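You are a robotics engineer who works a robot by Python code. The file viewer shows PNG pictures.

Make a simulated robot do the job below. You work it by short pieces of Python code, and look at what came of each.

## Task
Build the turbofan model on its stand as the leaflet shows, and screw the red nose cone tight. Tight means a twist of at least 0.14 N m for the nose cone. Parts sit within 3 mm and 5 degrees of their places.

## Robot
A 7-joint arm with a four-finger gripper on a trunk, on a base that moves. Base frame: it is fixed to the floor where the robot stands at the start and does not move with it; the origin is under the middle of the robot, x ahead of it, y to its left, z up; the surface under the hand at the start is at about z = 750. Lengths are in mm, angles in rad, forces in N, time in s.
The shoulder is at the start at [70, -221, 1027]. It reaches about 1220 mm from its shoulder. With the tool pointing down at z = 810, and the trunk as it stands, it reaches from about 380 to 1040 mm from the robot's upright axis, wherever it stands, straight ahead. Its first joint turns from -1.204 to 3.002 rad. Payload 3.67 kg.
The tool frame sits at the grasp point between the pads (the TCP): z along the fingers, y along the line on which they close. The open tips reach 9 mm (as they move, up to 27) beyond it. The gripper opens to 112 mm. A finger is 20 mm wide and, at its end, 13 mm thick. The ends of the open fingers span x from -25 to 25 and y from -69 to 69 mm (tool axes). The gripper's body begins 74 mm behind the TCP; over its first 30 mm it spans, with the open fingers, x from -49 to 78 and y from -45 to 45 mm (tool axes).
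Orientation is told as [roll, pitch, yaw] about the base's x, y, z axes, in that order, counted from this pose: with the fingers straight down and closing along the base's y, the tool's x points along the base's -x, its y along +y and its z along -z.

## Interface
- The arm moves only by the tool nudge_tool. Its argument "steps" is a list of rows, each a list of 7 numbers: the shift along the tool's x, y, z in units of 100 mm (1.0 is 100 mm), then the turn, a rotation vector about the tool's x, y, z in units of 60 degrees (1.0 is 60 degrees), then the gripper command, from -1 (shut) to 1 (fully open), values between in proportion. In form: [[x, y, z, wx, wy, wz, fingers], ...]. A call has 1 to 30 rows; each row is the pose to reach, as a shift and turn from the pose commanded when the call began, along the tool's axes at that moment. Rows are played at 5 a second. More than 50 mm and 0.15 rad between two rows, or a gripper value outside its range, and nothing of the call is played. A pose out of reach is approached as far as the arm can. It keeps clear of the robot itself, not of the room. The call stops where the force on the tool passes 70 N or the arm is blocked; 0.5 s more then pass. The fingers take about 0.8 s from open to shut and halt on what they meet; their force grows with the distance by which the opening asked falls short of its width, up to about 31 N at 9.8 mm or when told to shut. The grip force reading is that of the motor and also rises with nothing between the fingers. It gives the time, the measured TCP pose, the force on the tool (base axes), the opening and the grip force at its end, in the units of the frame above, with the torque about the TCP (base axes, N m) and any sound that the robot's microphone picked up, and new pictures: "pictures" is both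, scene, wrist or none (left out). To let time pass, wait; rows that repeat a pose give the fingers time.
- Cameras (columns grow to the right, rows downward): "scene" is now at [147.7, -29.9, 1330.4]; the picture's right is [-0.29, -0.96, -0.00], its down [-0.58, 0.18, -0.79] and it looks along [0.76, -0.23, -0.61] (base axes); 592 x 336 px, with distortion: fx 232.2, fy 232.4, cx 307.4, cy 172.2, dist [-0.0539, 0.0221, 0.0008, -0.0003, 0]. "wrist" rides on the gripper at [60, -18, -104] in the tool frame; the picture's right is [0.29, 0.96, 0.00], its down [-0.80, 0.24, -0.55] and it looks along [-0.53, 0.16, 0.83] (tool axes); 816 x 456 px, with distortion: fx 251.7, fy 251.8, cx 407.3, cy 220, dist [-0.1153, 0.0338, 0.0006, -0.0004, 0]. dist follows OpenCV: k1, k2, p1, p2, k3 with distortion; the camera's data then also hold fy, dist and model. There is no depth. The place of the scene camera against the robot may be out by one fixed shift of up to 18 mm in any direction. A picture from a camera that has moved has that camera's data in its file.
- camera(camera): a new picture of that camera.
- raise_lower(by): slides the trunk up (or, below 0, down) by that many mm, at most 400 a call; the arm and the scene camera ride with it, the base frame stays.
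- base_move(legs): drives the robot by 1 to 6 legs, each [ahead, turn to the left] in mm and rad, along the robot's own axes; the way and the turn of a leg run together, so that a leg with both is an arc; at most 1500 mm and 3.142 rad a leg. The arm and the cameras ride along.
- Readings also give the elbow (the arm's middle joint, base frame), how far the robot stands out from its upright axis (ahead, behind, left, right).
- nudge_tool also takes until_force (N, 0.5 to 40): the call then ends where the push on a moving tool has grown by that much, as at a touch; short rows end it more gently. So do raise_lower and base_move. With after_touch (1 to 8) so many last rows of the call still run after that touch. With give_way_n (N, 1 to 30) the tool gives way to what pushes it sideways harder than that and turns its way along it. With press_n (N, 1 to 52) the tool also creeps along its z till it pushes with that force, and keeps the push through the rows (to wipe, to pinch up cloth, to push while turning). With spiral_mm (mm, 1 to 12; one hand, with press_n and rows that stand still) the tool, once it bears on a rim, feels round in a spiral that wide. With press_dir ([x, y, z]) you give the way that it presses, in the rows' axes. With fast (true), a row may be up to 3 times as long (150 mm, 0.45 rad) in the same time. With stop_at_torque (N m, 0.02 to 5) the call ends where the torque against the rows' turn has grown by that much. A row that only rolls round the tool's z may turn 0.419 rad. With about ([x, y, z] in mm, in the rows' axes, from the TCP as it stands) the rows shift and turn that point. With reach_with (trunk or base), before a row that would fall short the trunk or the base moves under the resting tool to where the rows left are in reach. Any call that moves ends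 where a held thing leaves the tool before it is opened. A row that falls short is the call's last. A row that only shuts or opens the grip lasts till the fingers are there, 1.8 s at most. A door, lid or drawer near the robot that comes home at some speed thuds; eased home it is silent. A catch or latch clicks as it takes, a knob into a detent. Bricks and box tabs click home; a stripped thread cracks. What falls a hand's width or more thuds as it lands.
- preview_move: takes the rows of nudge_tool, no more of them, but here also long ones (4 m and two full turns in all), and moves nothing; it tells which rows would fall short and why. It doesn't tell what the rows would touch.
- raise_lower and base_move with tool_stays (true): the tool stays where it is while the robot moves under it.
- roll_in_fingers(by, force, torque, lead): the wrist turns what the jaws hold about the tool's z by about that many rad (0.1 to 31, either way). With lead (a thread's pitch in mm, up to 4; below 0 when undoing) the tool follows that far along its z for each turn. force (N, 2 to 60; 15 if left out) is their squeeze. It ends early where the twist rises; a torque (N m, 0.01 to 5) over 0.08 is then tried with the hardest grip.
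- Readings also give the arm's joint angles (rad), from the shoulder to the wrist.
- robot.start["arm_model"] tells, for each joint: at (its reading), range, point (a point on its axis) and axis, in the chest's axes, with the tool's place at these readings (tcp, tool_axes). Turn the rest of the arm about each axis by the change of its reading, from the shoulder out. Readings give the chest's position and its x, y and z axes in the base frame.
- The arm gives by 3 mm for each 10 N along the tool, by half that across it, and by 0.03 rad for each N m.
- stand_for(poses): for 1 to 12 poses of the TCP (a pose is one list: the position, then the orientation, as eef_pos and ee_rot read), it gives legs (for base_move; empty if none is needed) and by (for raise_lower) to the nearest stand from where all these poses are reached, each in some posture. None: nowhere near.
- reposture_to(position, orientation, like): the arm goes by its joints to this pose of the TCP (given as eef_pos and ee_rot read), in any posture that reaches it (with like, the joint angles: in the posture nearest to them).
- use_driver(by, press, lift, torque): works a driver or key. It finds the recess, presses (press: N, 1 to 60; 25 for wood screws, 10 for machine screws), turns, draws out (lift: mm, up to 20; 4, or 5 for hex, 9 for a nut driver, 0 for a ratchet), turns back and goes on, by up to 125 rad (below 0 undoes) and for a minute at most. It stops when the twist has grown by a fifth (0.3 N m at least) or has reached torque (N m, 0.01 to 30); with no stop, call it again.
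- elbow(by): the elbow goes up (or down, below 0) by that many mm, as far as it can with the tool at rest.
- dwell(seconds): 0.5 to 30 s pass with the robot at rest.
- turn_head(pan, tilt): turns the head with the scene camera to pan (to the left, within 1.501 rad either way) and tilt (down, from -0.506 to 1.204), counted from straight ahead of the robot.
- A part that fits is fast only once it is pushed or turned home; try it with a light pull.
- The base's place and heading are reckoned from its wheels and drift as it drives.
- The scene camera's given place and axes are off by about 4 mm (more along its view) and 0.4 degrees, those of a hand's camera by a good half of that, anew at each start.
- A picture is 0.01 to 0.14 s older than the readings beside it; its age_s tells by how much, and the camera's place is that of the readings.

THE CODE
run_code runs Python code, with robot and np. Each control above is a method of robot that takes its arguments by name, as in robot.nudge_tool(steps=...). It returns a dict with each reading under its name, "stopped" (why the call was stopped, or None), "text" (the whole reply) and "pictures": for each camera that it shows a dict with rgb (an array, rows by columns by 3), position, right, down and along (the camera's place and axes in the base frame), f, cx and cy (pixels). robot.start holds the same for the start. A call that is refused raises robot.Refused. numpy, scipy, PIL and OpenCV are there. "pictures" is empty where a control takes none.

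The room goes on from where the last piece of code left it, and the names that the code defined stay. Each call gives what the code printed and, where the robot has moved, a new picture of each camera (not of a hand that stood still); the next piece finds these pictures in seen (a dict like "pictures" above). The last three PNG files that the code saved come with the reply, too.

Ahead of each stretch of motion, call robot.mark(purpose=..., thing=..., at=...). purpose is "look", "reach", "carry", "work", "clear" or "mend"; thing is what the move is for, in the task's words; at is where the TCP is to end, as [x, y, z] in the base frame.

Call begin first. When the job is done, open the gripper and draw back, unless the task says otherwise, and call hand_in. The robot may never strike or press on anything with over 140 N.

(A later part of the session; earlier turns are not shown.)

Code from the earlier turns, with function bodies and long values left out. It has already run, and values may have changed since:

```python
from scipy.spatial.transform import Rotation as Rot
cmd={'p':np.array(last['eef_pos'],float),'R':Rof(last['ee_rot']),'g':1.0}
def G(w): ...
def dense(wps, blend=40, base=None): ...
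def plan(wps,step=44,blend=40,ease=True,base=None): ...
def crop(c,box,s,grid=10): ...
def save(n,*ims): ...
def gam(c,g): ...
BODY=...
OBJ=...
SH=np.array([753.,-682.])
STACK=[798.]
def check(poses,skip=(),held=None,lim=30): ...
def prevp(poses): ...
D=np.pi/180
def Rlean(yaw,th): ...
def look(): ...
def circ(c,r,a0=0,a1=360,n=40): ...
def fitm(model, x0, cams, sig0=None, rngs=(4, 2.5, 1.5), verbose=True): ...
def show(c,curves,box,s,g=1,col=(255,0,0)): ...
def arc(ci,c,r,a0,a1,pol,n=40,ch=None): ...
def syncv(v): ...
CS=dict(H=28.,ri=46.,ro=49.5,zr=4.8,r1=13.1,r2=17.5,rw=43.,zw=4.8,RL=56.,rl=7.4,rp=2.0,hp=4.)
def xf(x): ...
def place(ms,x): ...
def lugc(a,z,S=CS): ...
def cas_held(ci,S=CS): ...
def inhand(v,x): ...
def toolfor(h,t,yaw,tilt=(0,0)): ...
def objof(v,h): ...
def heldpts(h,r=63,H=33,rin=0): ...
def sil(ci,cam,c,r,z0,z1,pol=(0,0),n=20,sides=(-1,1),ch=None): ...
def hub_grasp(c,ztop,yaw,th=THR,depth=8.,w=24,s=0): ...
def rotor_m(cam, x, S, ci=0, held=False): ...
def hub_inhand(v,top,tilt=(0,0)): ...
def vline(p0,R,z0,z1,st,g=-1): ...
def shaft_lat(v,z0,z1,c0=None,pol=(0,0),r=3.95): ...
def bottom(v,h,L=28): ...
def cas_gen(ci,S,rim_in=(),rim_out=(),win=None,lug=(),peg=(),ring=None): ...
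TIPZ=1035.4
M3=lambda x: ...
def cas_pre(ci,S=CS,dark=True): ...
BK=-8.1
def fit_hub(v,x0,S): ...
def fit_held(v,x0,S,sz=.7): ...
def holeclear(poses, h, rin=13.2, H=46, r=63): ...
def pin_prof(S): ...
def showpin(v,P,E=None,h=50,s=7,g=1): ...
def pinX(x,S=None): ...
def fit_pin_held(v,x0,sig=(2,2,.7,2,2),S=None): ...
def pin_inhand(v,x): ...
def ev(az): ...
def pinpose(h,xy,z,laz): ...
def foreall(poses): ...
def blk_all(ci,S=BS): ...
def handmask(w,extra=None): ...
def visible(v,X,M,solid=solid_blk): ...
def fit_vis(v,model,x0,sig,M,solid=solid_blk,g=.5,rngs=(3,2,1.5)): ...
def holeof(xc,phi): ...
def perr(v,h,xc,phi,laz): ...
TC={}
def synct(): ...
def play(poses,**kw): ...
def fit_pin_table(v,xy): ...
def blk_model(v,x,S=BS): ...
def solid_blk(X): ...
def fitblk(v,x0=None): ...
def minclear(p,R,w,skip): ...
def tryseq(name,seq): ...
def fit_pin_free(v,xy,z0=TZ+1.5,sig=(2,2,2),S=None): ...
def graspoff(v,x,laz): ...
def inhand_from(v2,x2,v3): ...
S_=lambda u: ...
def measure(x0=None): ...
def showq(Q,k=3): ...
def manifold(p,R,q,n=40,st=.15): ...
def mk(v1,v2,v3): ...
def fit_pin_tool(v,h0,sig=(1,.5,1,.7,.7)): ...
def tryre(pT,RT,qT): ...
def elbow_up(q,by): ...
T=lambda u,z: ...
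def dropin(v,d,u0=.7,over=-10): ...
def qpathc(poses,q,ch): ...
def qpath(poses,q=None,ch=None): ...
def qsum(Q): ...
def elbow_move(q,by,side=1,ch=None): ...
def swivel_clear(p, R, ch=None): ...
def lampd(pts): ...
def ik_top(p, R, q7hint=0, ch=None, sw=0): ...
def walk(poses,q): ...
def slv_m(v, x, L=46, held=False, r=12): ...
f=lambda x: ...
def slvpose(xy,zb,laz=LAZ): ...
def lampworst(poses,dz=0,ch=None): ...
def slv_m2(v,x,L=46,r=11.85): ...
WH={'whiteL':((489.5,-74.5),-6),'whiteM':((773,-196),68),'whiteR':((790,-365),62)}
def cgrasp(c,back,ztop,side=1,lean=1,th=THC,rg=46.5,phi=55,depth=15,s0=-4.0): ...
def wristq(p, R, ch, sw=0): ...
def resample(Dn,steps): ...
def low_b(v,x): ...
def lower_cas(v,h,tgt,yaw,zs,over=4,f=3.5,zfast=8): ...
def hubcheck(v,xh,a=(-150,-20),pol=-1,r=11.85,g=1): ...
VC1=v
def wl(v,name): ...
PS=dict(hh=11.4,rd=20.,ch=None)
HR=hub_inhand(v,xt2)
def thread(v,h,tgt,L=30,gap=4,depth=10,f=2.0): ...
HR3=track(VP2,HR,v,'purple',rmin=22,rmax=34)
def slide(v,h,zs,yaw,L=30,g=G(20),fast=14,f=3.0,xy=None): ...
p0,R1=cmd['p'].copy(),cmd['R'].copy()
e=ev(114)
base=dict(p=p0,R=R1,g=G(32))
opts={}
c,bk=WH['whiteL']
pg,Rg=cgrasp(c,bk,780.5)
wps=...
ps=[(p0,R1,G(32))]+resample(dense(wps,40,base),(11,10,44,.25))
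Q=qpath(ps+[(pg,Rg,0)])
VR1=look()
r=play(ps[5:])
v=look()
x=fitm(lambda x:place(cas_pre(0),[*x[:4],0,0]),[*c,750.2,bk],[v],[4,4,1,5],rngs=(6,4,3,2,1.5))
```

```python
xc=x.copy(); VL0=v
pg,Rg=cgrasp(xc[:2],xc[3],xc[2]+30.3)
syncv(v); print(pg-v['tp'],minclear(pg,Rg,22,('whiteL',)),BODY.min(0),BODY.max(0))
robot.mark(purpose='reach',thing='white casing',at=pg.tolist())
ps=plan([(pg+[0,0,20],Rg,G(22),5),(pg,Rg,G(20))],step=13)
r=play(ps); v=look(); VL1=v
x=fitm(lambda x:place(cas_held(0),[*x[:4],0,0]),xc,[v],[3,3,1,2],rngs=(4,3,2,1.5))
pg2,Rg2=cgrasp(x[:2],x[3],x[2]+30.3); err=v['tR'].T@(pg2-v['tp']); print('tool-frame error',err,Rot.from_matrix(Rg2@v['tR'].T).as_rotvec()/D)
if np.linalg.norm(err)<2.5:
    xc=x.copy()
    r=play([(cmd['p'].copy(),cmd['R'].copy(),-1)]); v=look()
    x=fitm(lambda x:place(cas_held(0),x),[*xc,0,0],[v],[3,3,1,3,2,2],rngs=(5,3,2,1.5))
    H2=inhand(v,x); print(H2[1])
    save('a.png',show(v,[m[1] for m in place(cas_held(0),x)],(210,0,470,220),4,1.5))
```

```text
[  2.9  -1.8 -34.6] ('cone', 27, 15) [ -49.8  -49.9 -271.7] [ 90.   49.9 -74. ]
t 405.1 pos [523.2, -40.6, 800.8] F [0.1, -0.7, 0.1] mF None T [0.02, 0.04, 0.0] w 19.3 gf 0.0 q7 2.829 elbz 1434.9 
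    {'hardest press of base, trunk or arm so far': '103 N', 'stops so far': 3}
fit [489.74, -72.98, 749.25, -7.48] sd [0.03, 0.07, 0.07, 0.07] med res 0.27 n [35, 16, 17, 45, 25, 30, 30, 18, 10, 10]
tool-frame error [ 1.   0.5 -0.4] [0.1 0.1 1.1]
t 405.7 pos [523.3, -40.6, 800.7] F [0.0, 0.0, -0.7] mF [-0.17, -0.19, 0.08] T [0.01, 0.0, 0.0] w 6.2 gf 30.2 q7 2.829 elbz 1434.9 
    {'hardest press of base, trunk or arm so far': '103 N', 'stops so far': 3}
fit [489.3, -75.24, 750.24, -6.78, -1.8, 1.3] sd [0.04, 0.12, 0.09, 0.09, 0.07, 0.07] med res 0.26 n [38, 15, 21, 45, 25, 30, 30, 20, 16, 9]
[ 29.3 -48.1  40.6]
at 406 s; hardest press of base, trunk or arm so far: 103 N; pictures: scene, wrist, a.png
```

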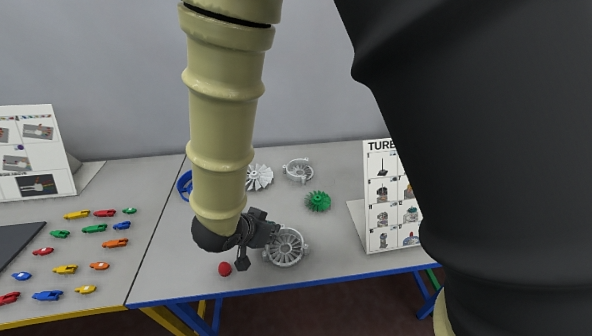

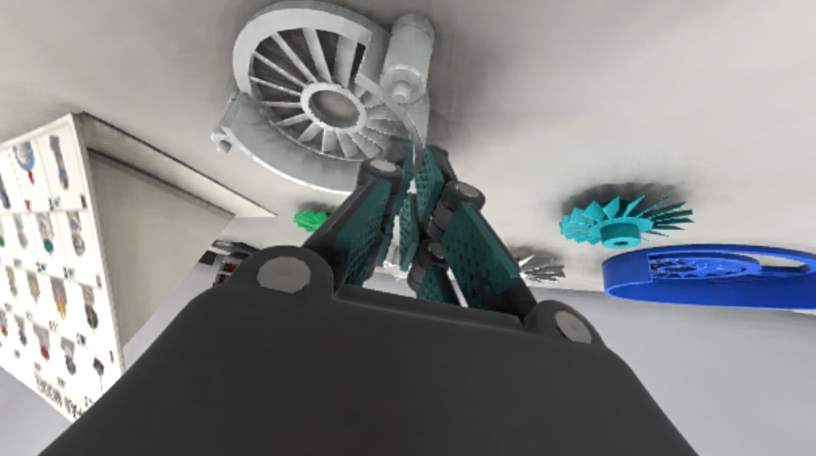

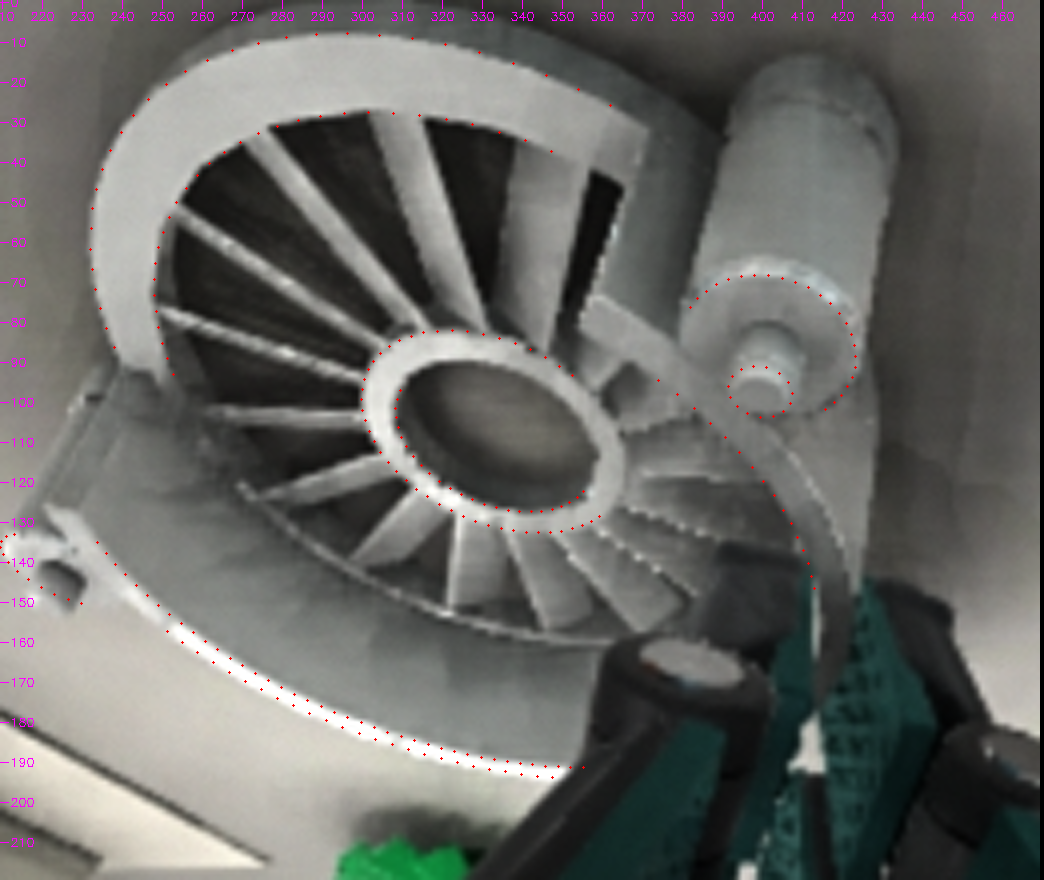

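```python
OBJ.pop('whiteL',None)
synct(); p0,R1=cmd['p'].copy(),cmd['R'].copy()
pe,Re=toolfor(H2,[*SH,946],BK+.3); pt=pe+[0,0,1072-946]
HPT=heldpts(H2)
wp=[(p0+[0,0,70],R1,-1,45),(np.array([760,-300,pt[2]-25]),Re,-1,170),(pt,Re,-1,16),(pe,Re,-1)]
Dn=dense(wp); i=int(np.argmin([np.linalg.norm(q[0]-(pt-[0,0,20])) for q in Dn]))
ps=resample(Dn[:i+1],(18,13,46,.4))+resample(Dn[i:],(16,8,26,.4))
check([(p0,R1,-1)]+ps,skip=('table',),held=HPT,lim=45); holeclear(ps,H2,H=35); Q=qpath(ps); qsum(Q); print(min(lampworst(ps))); prevp(ps)
```

```text
clear: {'leaf': (45, 8.3), 'shaft': (15, 26.0), 'stack': (12, 26.0)} wrist-shoulder 450 761 rows 27
floor-shaft clearance 9.2 [ 0.  -2.8]
end q [2.73, 0.82, 0.08, 1.66, -1.49, -0.83, 1.27] err 0.2 fore 164.0 lamp 161.0 @ 3 elbz max 1501.0 dq 0.12
140
every row is in reach
at 406 s; hardest press of base, trunk or arm so far: 103 N; pictures: scene, wrist
```

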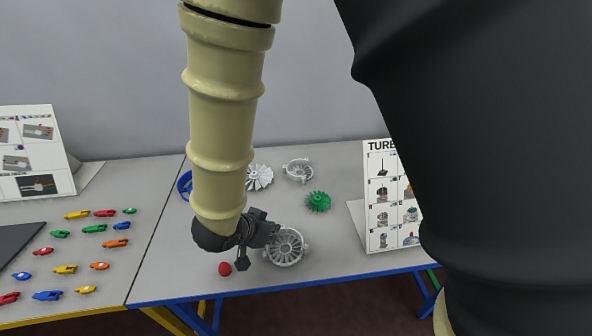

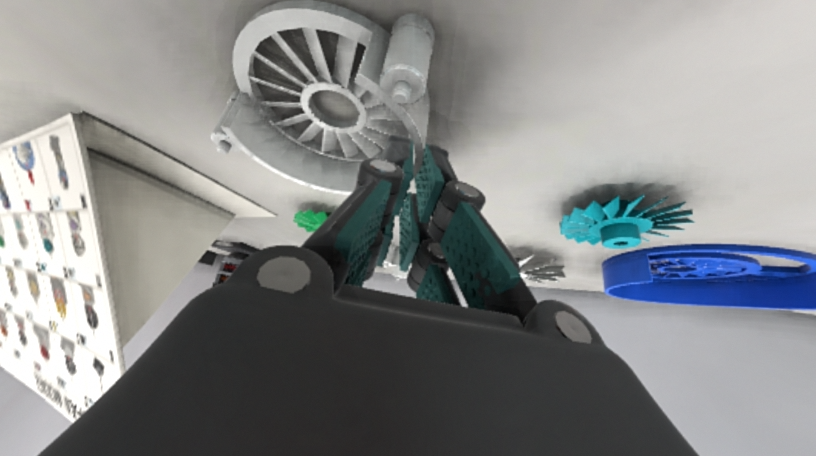

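```python
print([((p+R@H2[1])-[*SH,TIPZ]).round().tolist() for p,R,g in ps[-12:]])
robot.mark(purpose='carry',thing='white casing',at=toolfor(H2,[*SH,929],BK)[0].tolist())
r=play(ps); v=look(); print(r['joint angles'])
xo=objof(v,H2); print(xo)
xh=fitm(lambda x:place(cas_held(0),x),xo,[v],[2,2,1,2,2,2],rngs=(3,2,1.5))
c_,dv=shaft_lat(v,xo[2]+45,xo[2]+70,r=3.9)
cur=[m[1] for m in place(cas_gen(0,CS,[(-100,100,0)],[(-120,120,0)],None,[(110,0,360),(-110,0,360),(0,0,360)],[110,-110,0]),[*c_,899,BK,0,0])]
save('a.png',show(v,cur,(220,0,460,160),6,1.6))
```

```text
[[-15.0, 168.0, 25.0], [-11.0, 122.0, 28.0], [-7.0, 77.0, 31.0], [-3.0, 33.0, 34.0], [-0.0, 4.0, 32.0], [0.0, 0.0, 17.0], [0.0, 0.0, -0.0], [0.0, 0.0, -22.0], [0.0, 0.0, -45.0], [0.0, 0.0, -66.0], [0.0, 0.0, -80.0], [0.0, 0.0, -89.0]]
t 411.5 pos [791.9, -650.9, 997.7] F [-0.7, -0.4, 0.2] mF None T [0.0, 0.0, -0.01] w 6.2 gf 31.0 q7 1.269 elbz 1352.0 
    {'hardest press of base, trunk or arm so far': '103 N', 'stops so far': 3}
[2.726, 0.812, 0.08, 1.656, -1.482, -0.834, 1.269]
[ 758.  -682.8  945.8   -7.7   -0.1    0.4]
fit [757.94, -683.19, 945.98, -8.07, -0.54, 0.6] sd [0.04, 0.14, 0.11, 0.11, 0.08, 0.08] med res 0.27 n [34, 16, 22, 40, 18, 30, 26, 22, 12, 10]
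shaft lateral 0.21 r 3.97 -> [ 759.3 -684.7] view dir [0.52, -0.85]
at 412 s; hardest press of base, trunk or arm so far: 103 N; pictures: scene, wrist, a.png
```

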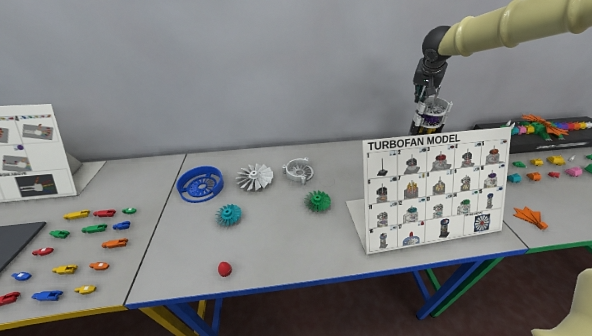

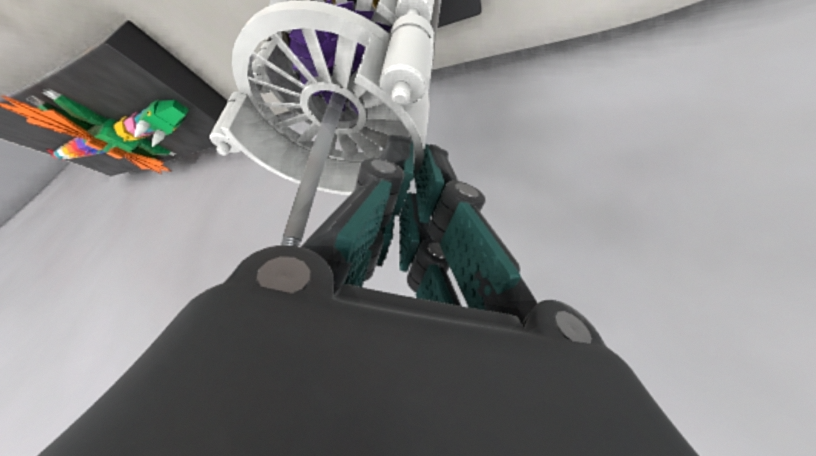

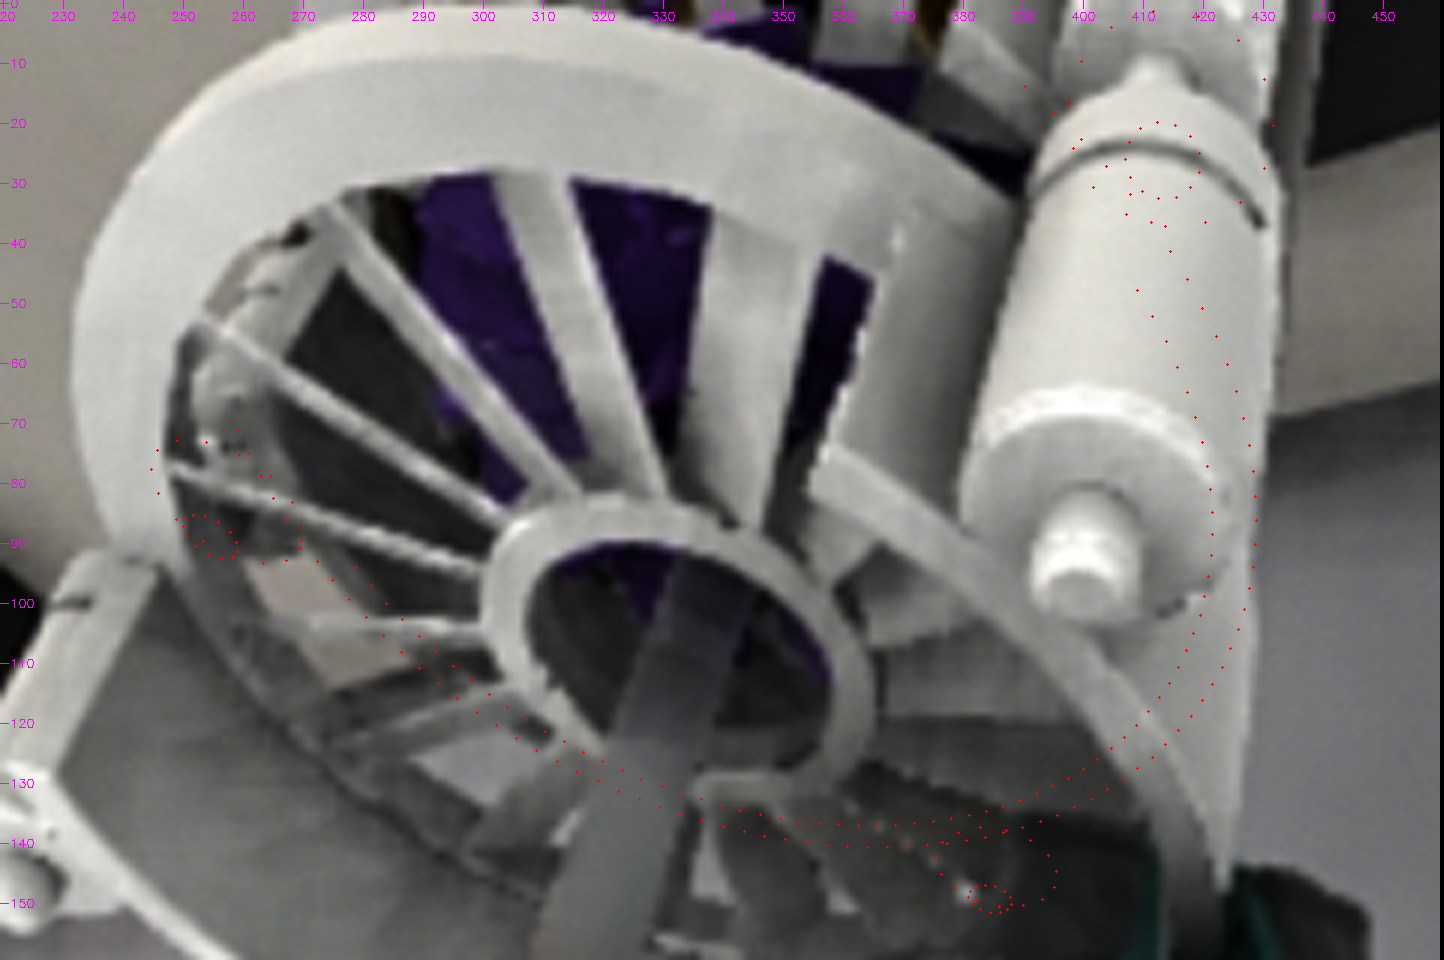

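```python
def low_w(v,x,H=30.3):
    o=[arc(0,(0,0,H),CS['ro'],-97,-90,1,6),arc(0,(0,0,H),CS['ro'],-83,-78,1,4),arc(0,lugc(110,H),7.9,60,110,-1,10),arc(0,lugc(110,H),7.9,185,250,-1,10),arc(0,lugc(-110,H),7.9,-55,-20,1,6)]
    R,t=xf([*x[:4],0,0]); cam=dict(position=R.T@(v['position']-t))
    zs=v['position'][2]
    return place(o,[*x[:4],0,0])+sil(0,v,x[:2],3.95,zs-58,zs-34,(1,1))
xl=fitm(lambda x:low_w(v,x),[*c_,899,BK],[v],[2,2,.6,.6],rngs=(3,2,1.5))
save('a.png',show(v,[m[1] for m in low_w(v,xl)],(240,0,450,130),6,1.3))
```

```text
fit [758.59, -683.59, 897.48, -6.14] sd [0.15, 0.23, 0.27, 0.13] med res 0.11 n [3, 1, 5, 6, 6, 20, 20]
at 412 s; hardest press of base, trunk or arm so far: 103 N; pictures: a.png
```

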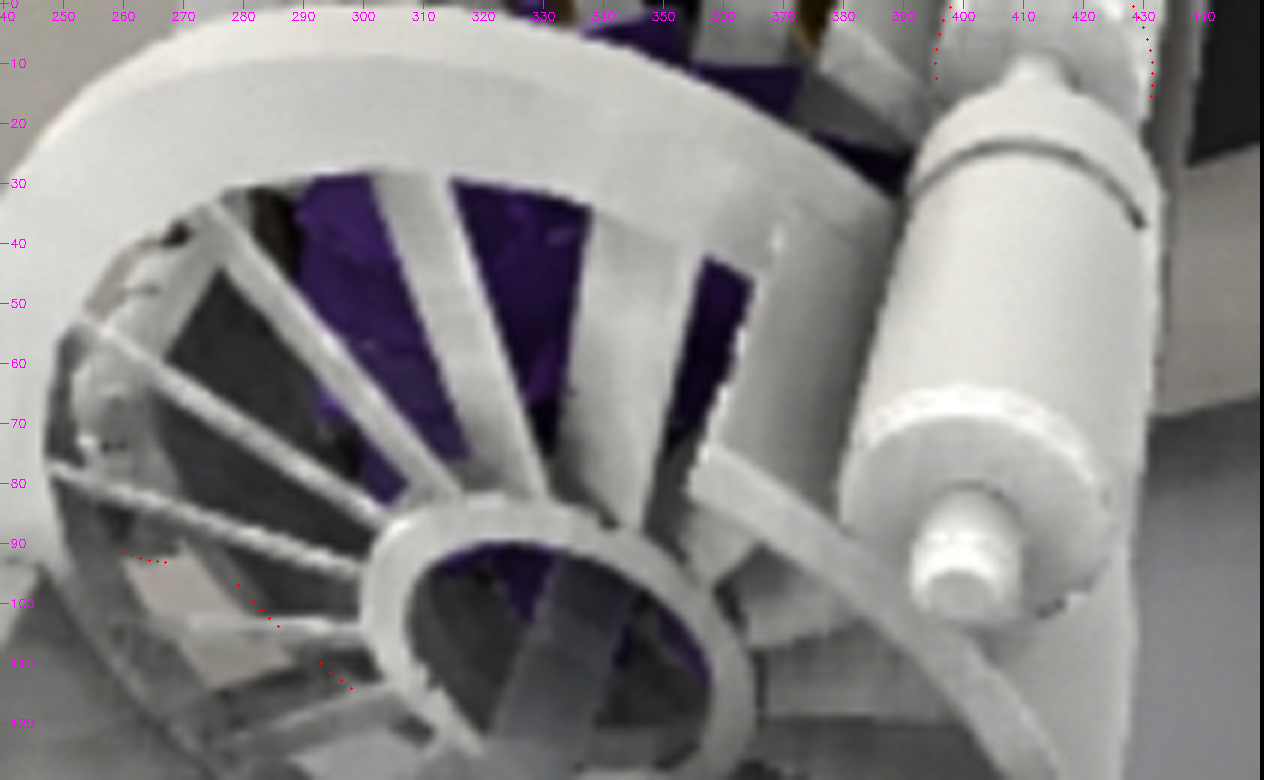

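```python
H2=inhand(v,(xh+xo)/2)
robot.mark(purpose='carry',thing='white casing',at=toolfor(H2,[*SH,929],BK)[0].tolist())
v=lower_cas(v,H2,(758.6,-684.3),-7.4,929)
xh=fitm(lambda x:place(cas_held(0),x),objof(v,H2),[v],[2,2,1,2,2,2],rngs=(3,2,1.5))
save('b.png',crop(gam(v,1.3),(200,0,480,200),4))
hubcheck(v,xh,pol=0,g=.6)
```

```text
t 413.9 pos [793.0, -652.9, 980.0] F [0.4, 0.5, 2.4] mF None T [0.03, -0.01, -0.01] w 6.2 gf 30.1 q7 1.299 elbz 1344.0 STOP stopped in row 8: the force on the tool changed by as much as was asked; the commanded pose now lies on the ro
    {'hardest press of base, trunk or arm so far': '103 N', 'stops so far': 3}
held [ 760.7 -686.   927.1   -7.5   -0.    -0.4]
fit [760.55, -686.65, 927.44, -7.68, -0.78, 0.14] sd [0.04, 0.13, 0.1, 0.1, 0.07, 0.08] med res 0.25 n [33, 16, 20, 40, 22, 30, 24, 23, 12, 11]
shaft lateral 0.29 r 4.02 -> [ 760.8 -686.5] view dir [0.53, -0.85]
fit [929.75] sd [0.09] med res 0.31 n [26]
hub top below casing floor -2.31 lateral -0.29
at 414 s; hardest press of base, trunk or arm so far: 103 N; pictures: scene, wrist, b.png, a.png
```

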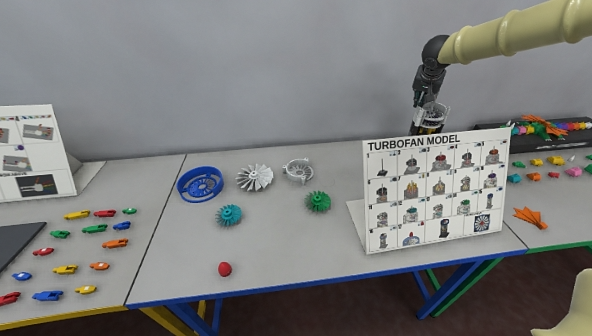

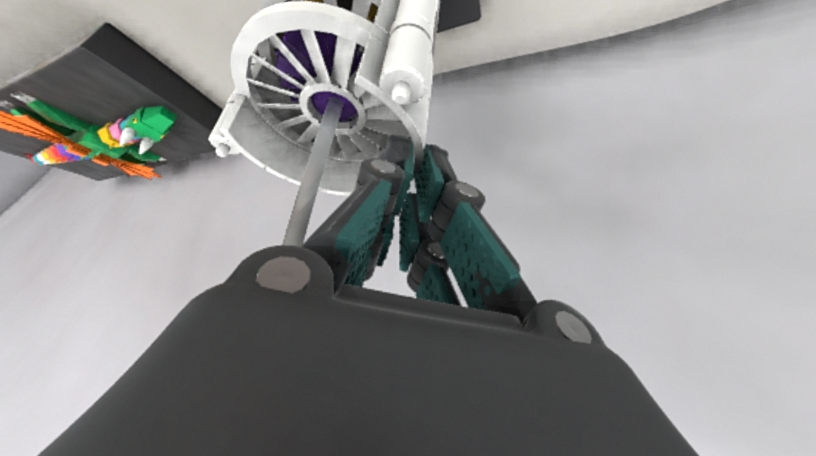

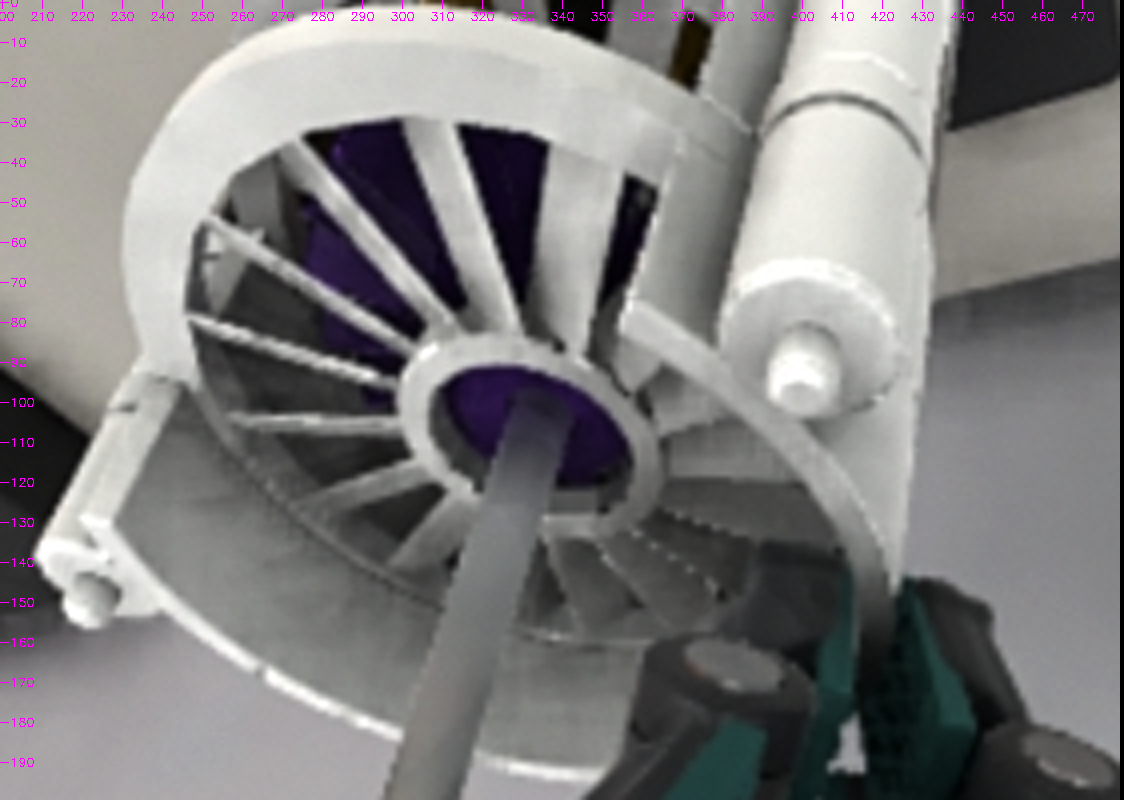

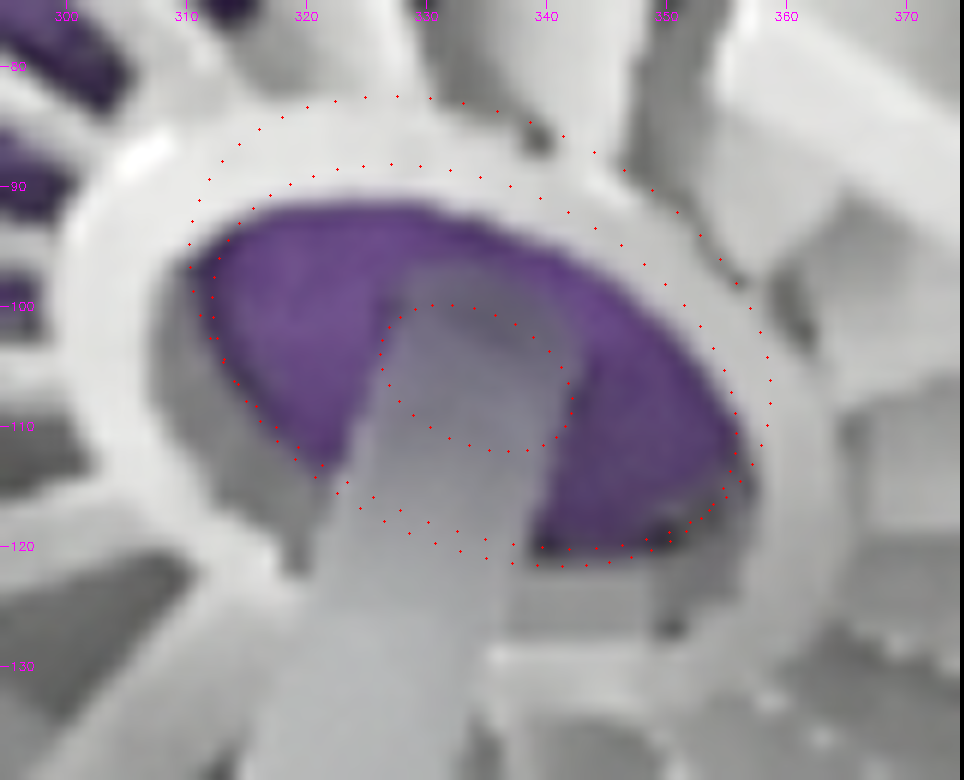

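```python
STACK[0]=964
TEAL=np.array([643.1,64.8])
syncv(v); TC.update(p=cmd['p'].copy(),R=cmd['R'].copy())
p0,R1=cmd['p'].copy(),cmd['R'].copy(); base=dict(p=p0,R=R1,g=G(18))
for la in (120,135,150,165):
    pg,Rg=hub_grasp(TEAL,779.3,(la-180)*D)
    wps=[(p0+[0,0,34],R1,G(18),12),(p0+[0,0,40]+ev(115)*60,R1,G(20),30),(np.array([725,-230,985.]),Rlean(((137+la)/2-180)*D,39*D),G(30),130),(pg+[0,0,80],Rg,G(38),45),(pg+[0,0,30],Rg,G(38))]
    ps=[(p0,R1,G(18))]+resample(dense(wps,40,base),(12,10,44,.25))
    print(la); check(ps+[(pg,Rg,G(34))],skip=('stack','teal'),lim=50); qsum(qpath(ps+[(pg,Rg,0)]))
```

```text
120
clear: {'table': (23, 24.0), 'shaft': (5, 0.0)} wrist-shoulder 584 731 rows 25
end q [2.36, -0.29, 0.66, 1.87, -1.2, -1.13, 2.65] err 0.3 fore 135.0 lamp 149.0 @ 15 elbz max 1464.0 dq 0.11
135
clear: {'table': (23, 24.0), 'shaft': (5, 0.0)} wrist-shoulder 566 731 rows 25
end q [2.38, -0.26, 0.67, 1.97, -1.41, -1.03, 2.61] err 0.3 fore 130.0 lamp 148.0 @ 16 elbz max 1465.0 dq 0.1
150
clear: {'leaf': (45, 10.3), 'table': (23, 24.0), 'shaft': (5, 0.0), 'cone': (39, 24.0)} wrist-shoulder 544 731 rows 25
end q [2.39, -0.21, 0.68, 2.06, -1.65, -0.96, 2.57] err 0.3 fore 125.0 lamp 149.0 @ 17 elbz max 1465.0 dq 0.08
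165
clear: {'leaf': (38, 10.7), 'table': (23, 24.0), 'shaft': (5, 0.0), 'cone': (38, 24.0)} wrist-shoulder 523 731 rows 25
end q [2.37, -0.12, 0.69, 2.14, -1.92, -0.92, 2.52] err 0.3 fore 119.0 lamp 149.0 @ 17 elbz max 1462.0 dq 0.07
at 414 s; hardest press of base, trunk or arm so far: 103 N; pictures: none, as the robot has not moved
```

```python
LP=130; pg,Rg=hub_grasp(TEAL,779.3,(LP-180)*D)
wps=[(p0+[0,0,34],R1,G(18),12),(p0+[0,0,40]+ev(115)*60,R1,G(20),30),(np.array([730,-230,985.]),Rlean(((137+LP)/2-180)*D,39*D),G(30),130),(pg+[0,0,80],Rg,G(38),45),(pg+[0,0,30],Rg,G(38))]
ps=[(p0,R1,G(18))]+resample(dense(wps,40,base),(12,10,44,.25)); prevp(ps+[(pg,Rg,0)])
robot.mark(purpose='clear',thing='white casing',at=ps[4][0].tolist())
r=play(ps[:5]); v=look(); VC2=v
xs_=fitm(M3,[*SH,929,BK,0,0],[v],[3,3,2,2,2,2],rngs=(5,3,2,1.5))
save('b.png',show(v,[m[1] for m in M3(xs_)],(200,0,480,220),4,1.3))
if abs(xs_[2]-929)<2 and np.hypot(*xs_[4:])<1.5:
    robot.mark(purpose='reach',thing='teal rotor',at=pg.tolist())
    r=play(ps[5:]); v=look(); print(r['joint angles'])
    TS=dict(hh=11.4,rd=20.,ch=None)
    xt,ms=fit_hub(gam(v,.8),[*TEAL,779.3],TS); VT0=v
    save('a.png',show(v,[m[1] for m in ms],(330,0,520,170),6,.8))
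```

```text
every row is in reach
t 415.9 pos [772.7, -609.0, 1018.3] F [-0.1, 0.0, -0.4] mF None T [0.02, -0.02, 0.0] w 19.9 gf 0.0 q7 1.349 elbz 1370.2 
    {'hardest press of base, trunk or arm so far': '103 N', 'stops so far': 3}
fit [761.01, -691.02, 925.25, -8.65, -1.67, -0.9] sd [0.1, 0.27, 0.2, 0.16, 0.11, 0.15] med res 0.28 n [40, 25, 6, 24, 20, 13, 15, 14, 14]
at 416 s; hardest press of base, trunk or arm so far: 103 N; pictures: scene, wrist, b.png
```

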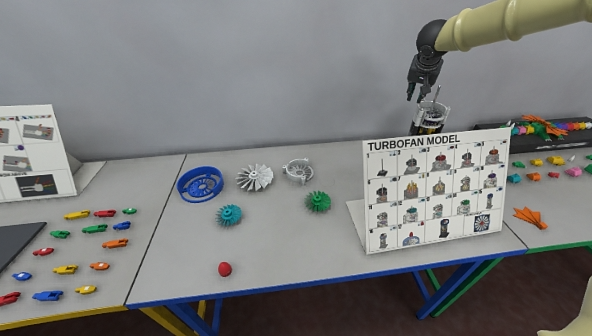

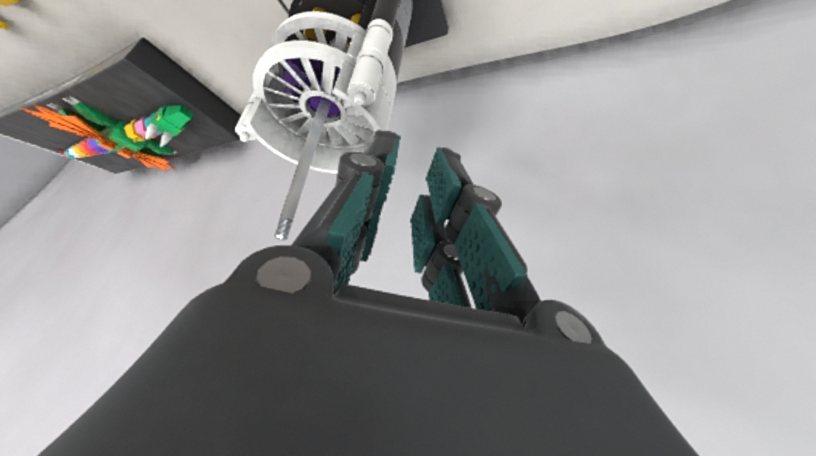

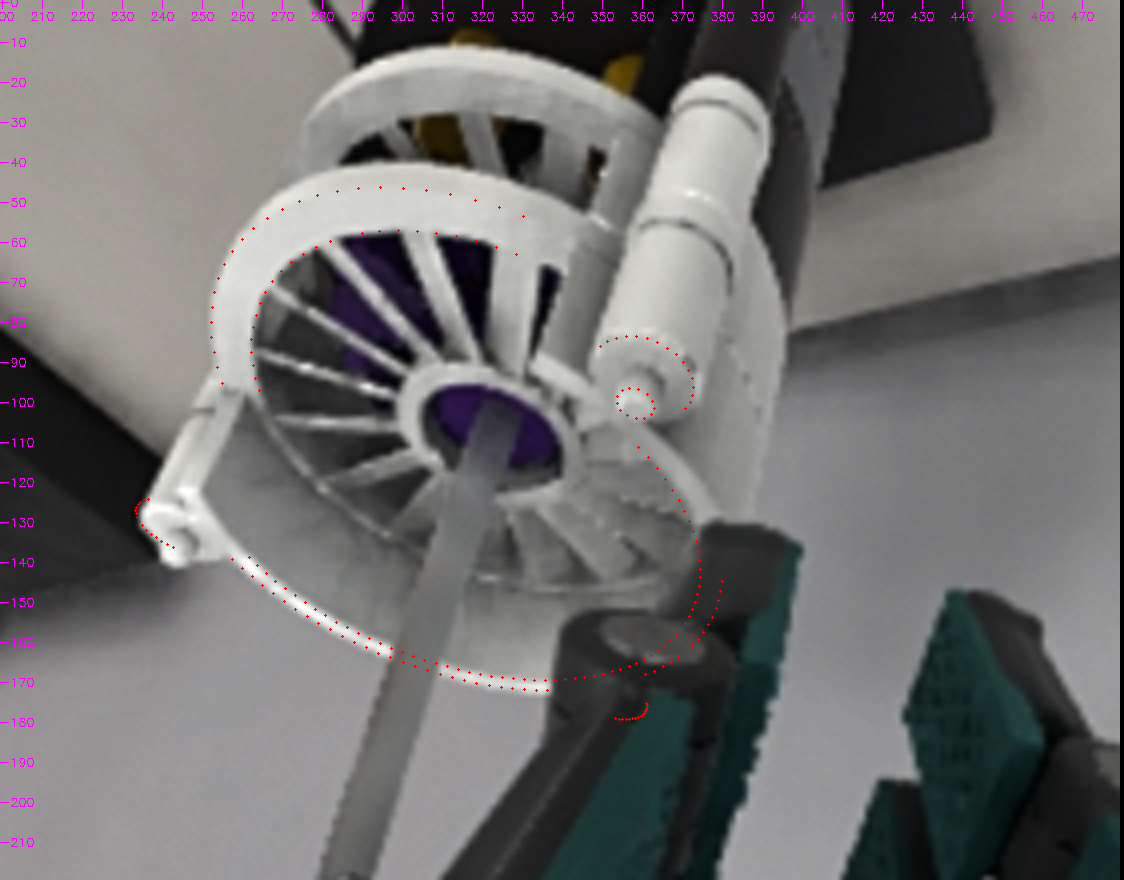

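```python
def cas_out(v,x):
    H=CS['H']
    o=[arc(0,(0,0,H),CS['ri'],-112,110,1,70),arc(0,(0,0,H),CS['ro'],-98,-15,0,30),arc(0,(0,0,CS['zr']),CS['r2'],110,380,-1,45),arc(0,(0,0,CS['zr']),CS['r1'],100,260,1,20),
       arc(0,(0,0,CS['zw']),CS['rw'],135,235,1,30),arc(0,(0,0,0),CS['ro'],130,200,-1,25),arc(0,(0,0,CS['zw']),CS['ro'],205,235,-1,12),arc(0,lugc(-110,H),CS['rl'],-190,-100,-1,12),arc(0,lugc(110,H+4.8),CS['rp'],0,360,0,14)]
    return place(o,x)
def outfit(v,z,w=20):
    x,cur=fit_vis(v,cas_out,np.array([*SH,z,BK,0,0]),[3,3,2,2,2,2],handmask(w),solid=lambda X:np.zeros(len(X),bool),g=1.3,rngs=(4,3,2,1.5)); return x,cur
try:
    x1,cur=outfit(VC1,899); x2,cur=outfit(v,929)
    save('b.png',show(v,cur,(200,0,480,220),4,1.3))
except Exception as ex: print(repr(ex))
```

```text
AxisError(1, 1, None)
at 416 s; hardest press of base, trunk or arm so far: 103 N; pictures: none, as the robot has not moved
```

```python
nosolid=lambda X:np.zeros(X.shape[:-1],bool)
def outfit(v,z,w=20):
    x,cur=fit_vis(v,cas_out,np.array([*SH,z,BK,0,0]),[3,3,2,2,2,2],handmask(w),solid=nosolid,g=1.3,rngs=(4,3,2,1.5)); return x,cur
x1,cur1=outfit(VC1,899); x2,cur=outfit(v,929)
save('b.png',show(VC1,cur1,(220,20,400,200),4,1.3),show(v,cur,(220,20,400,200),4,1.3))
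```

```text
fit [758.93, -687.41, 896.72, -7.66, -0.87, -0.5] sd [0.09, 0.28, 0.23, 0.15, 0.11, 0.14] res 0.24 n 216
fit [760.19, -687.77, 927.5, -7.3, -0.87, -0.42] sd [0.09, 0.28, 0.22, 0.17, 0.1, 0.15] res 0.23 n 207
at 416 s; hardest press of base, trunk or arm so far: 103 N; pictures: b.png
```

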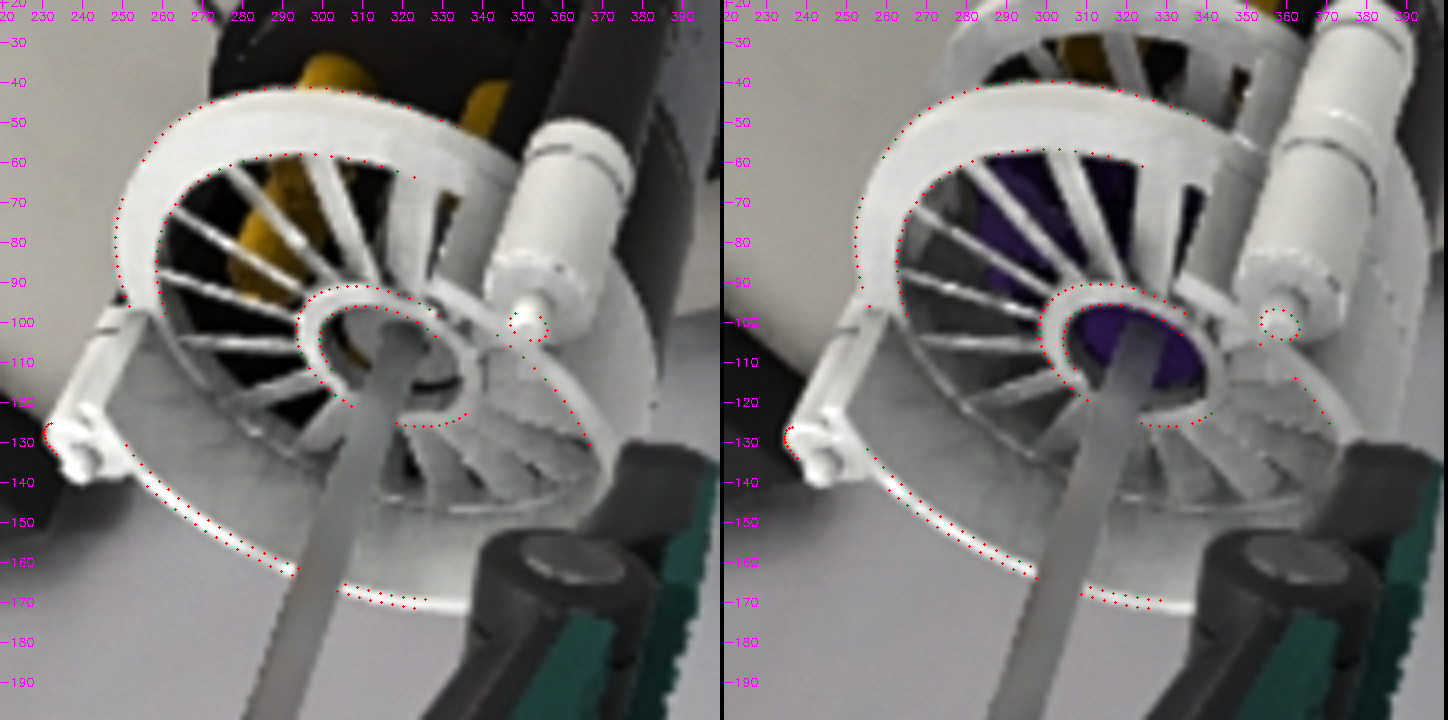

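```python
robot.mark(purpose='reach',thing='teal rotor',at=pg.tolist())
r=play(ps[5:]); v=look(); print(r['joint angles'])
TS=dict(hh=11.4,rd=20.,ch=None)
xt,ms=fit_hub(gam(v,.8),[*TEAL,779.3],TS); VT0=v
save('a.png',show(v,[m[1] for m in ms],(330,0,520,170),6,.8))
```

```text
t 420.2 pos [641.2, 64.6, 836.6] F [0.5, -0.1, -0.6] mF None T [0.03, -0.01, 0.03] w 37.6 gf 0.0 q7 2.573 elbz 1392.3 
    {'hardest press of base, trunk or arm so far': '103 N', 'stops so far': 3}
[2.421, -0.246, 0.695, 1.948, -1.299, -1.084, 2.573]
fit [647.26, 63.31, 775.64, 12.22, 20.58] sd [0.58, 0.48, 0.63, 0.18, 0.11] med res 0.25 n [20, 20, 24, 38, 10]
at 420 s; hardest press of base, trunk or arm so far: 103 N; pictures: scene, wrist, a.png
```

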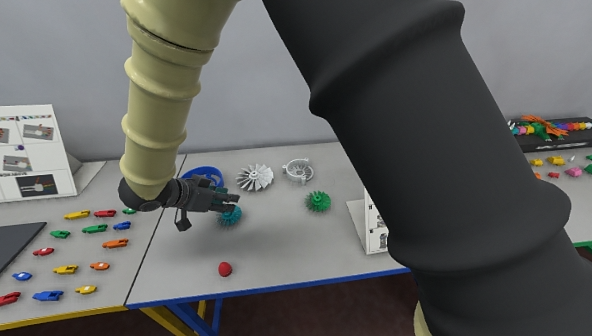

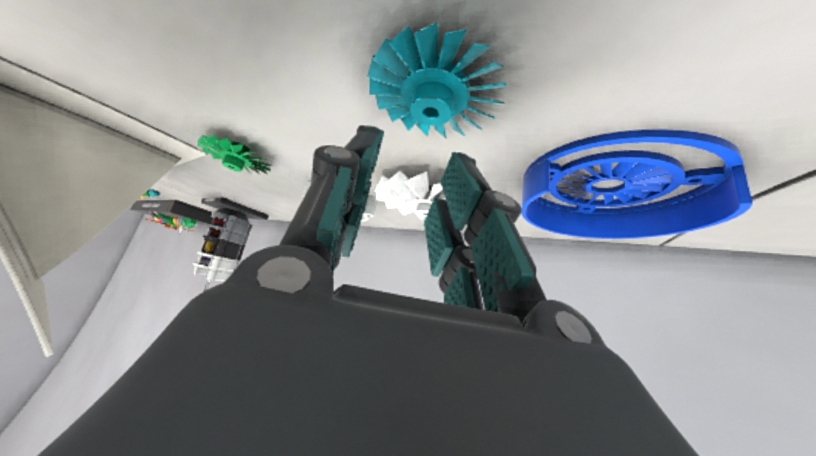

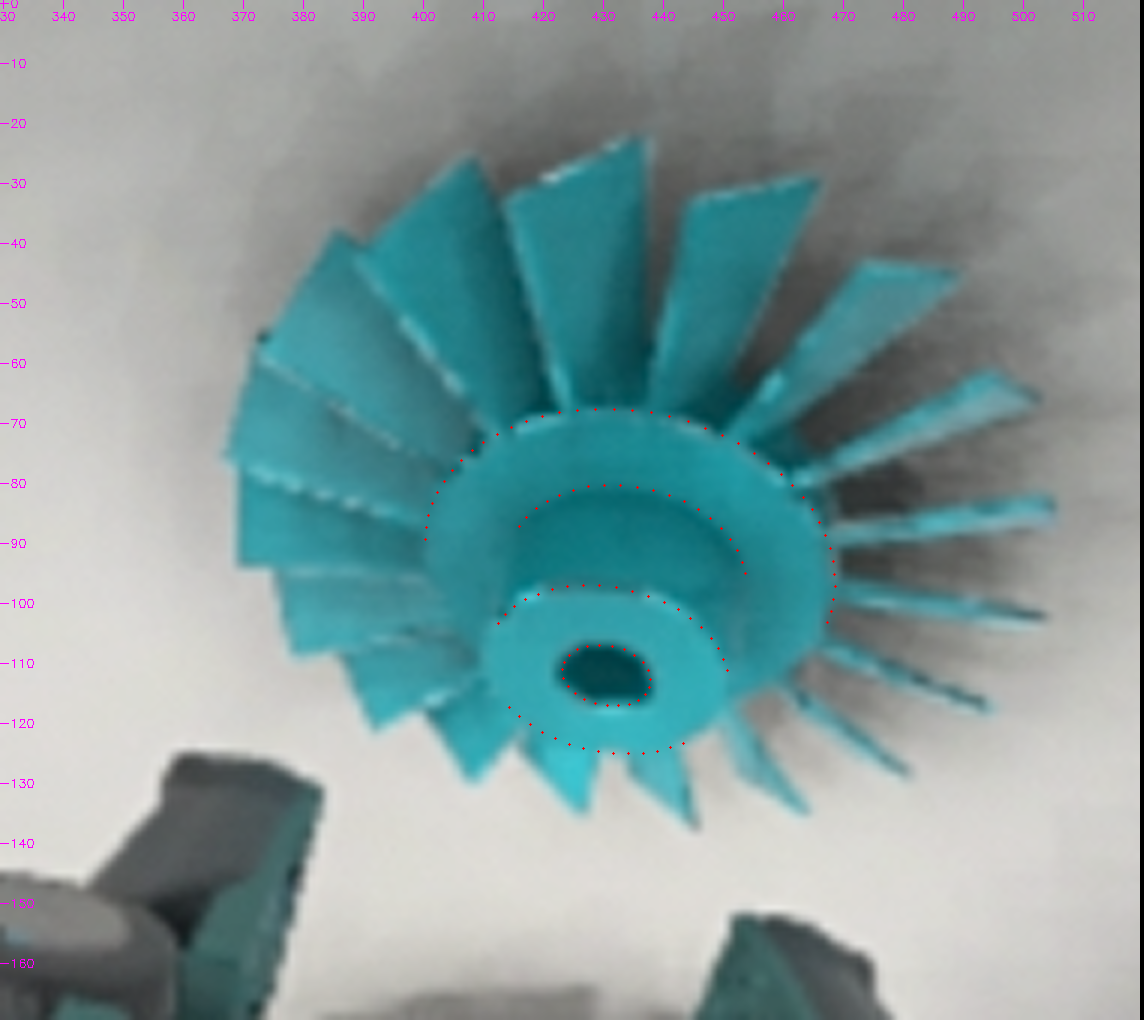

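```python
TS=dict(hh=11.4,rd=20.,ch=None)
f=lambda x:rotor_m(v,np.r_[x,0,0],TS)
xt=fitm(f,[*TEAL,779.],[gam(v,.8)],[3,3,.4],rngs=(5,3,2,1.5))
pg,Rg=hub_grasp(xt[:2],xt[2],(LP-180)*D,depth=8.5,s=.5)
syncv(v); print(pg-v['tp'])
robot.mark(purpose='reach',thing='teal rotor',at=pg.tolist())
r=play(plan([(pg+[0,0,15],Rg,G(36),5),(pg,Rg,G(34))],step=12)); v=look(); VT1=v
xt1,ms=fit_held(gam(v,.8),xt,TS,sz=.4)
print(hub_inhand(v,xt1)[1])
save('a.png',show(v,[m[1] for m in ms],(330,50,520,220),6,.8))
```

```text
fit [644.3, 65.79, 778.75] sd [0.22, 0.19, 0.27] med res 0.28 n [20, 20, 24, 38, 10]
[  3.   1. -30.]
t 421.3 pos [644.1, 66.5, 806.4] F [1.1, 0.8, 0.0] mF None T [0.01, -0.01, 0.01] w 34.6 gf 0.0 q7 2.642 elbz 1362.2 
    {'hardest press of base, trunk or arm so far': '103 N', 'stops so far': 3}
fit [643.29, 66.63, 777.64] sd [0.26, 0.22, 0.24] med res 0.27 n [20, 20, 24, 33]
[19.  -0.7 21.2]
at 421 s; hardest press of base, trunk or arm so far: 103 N; pictures: scene, wrist, a.png
```

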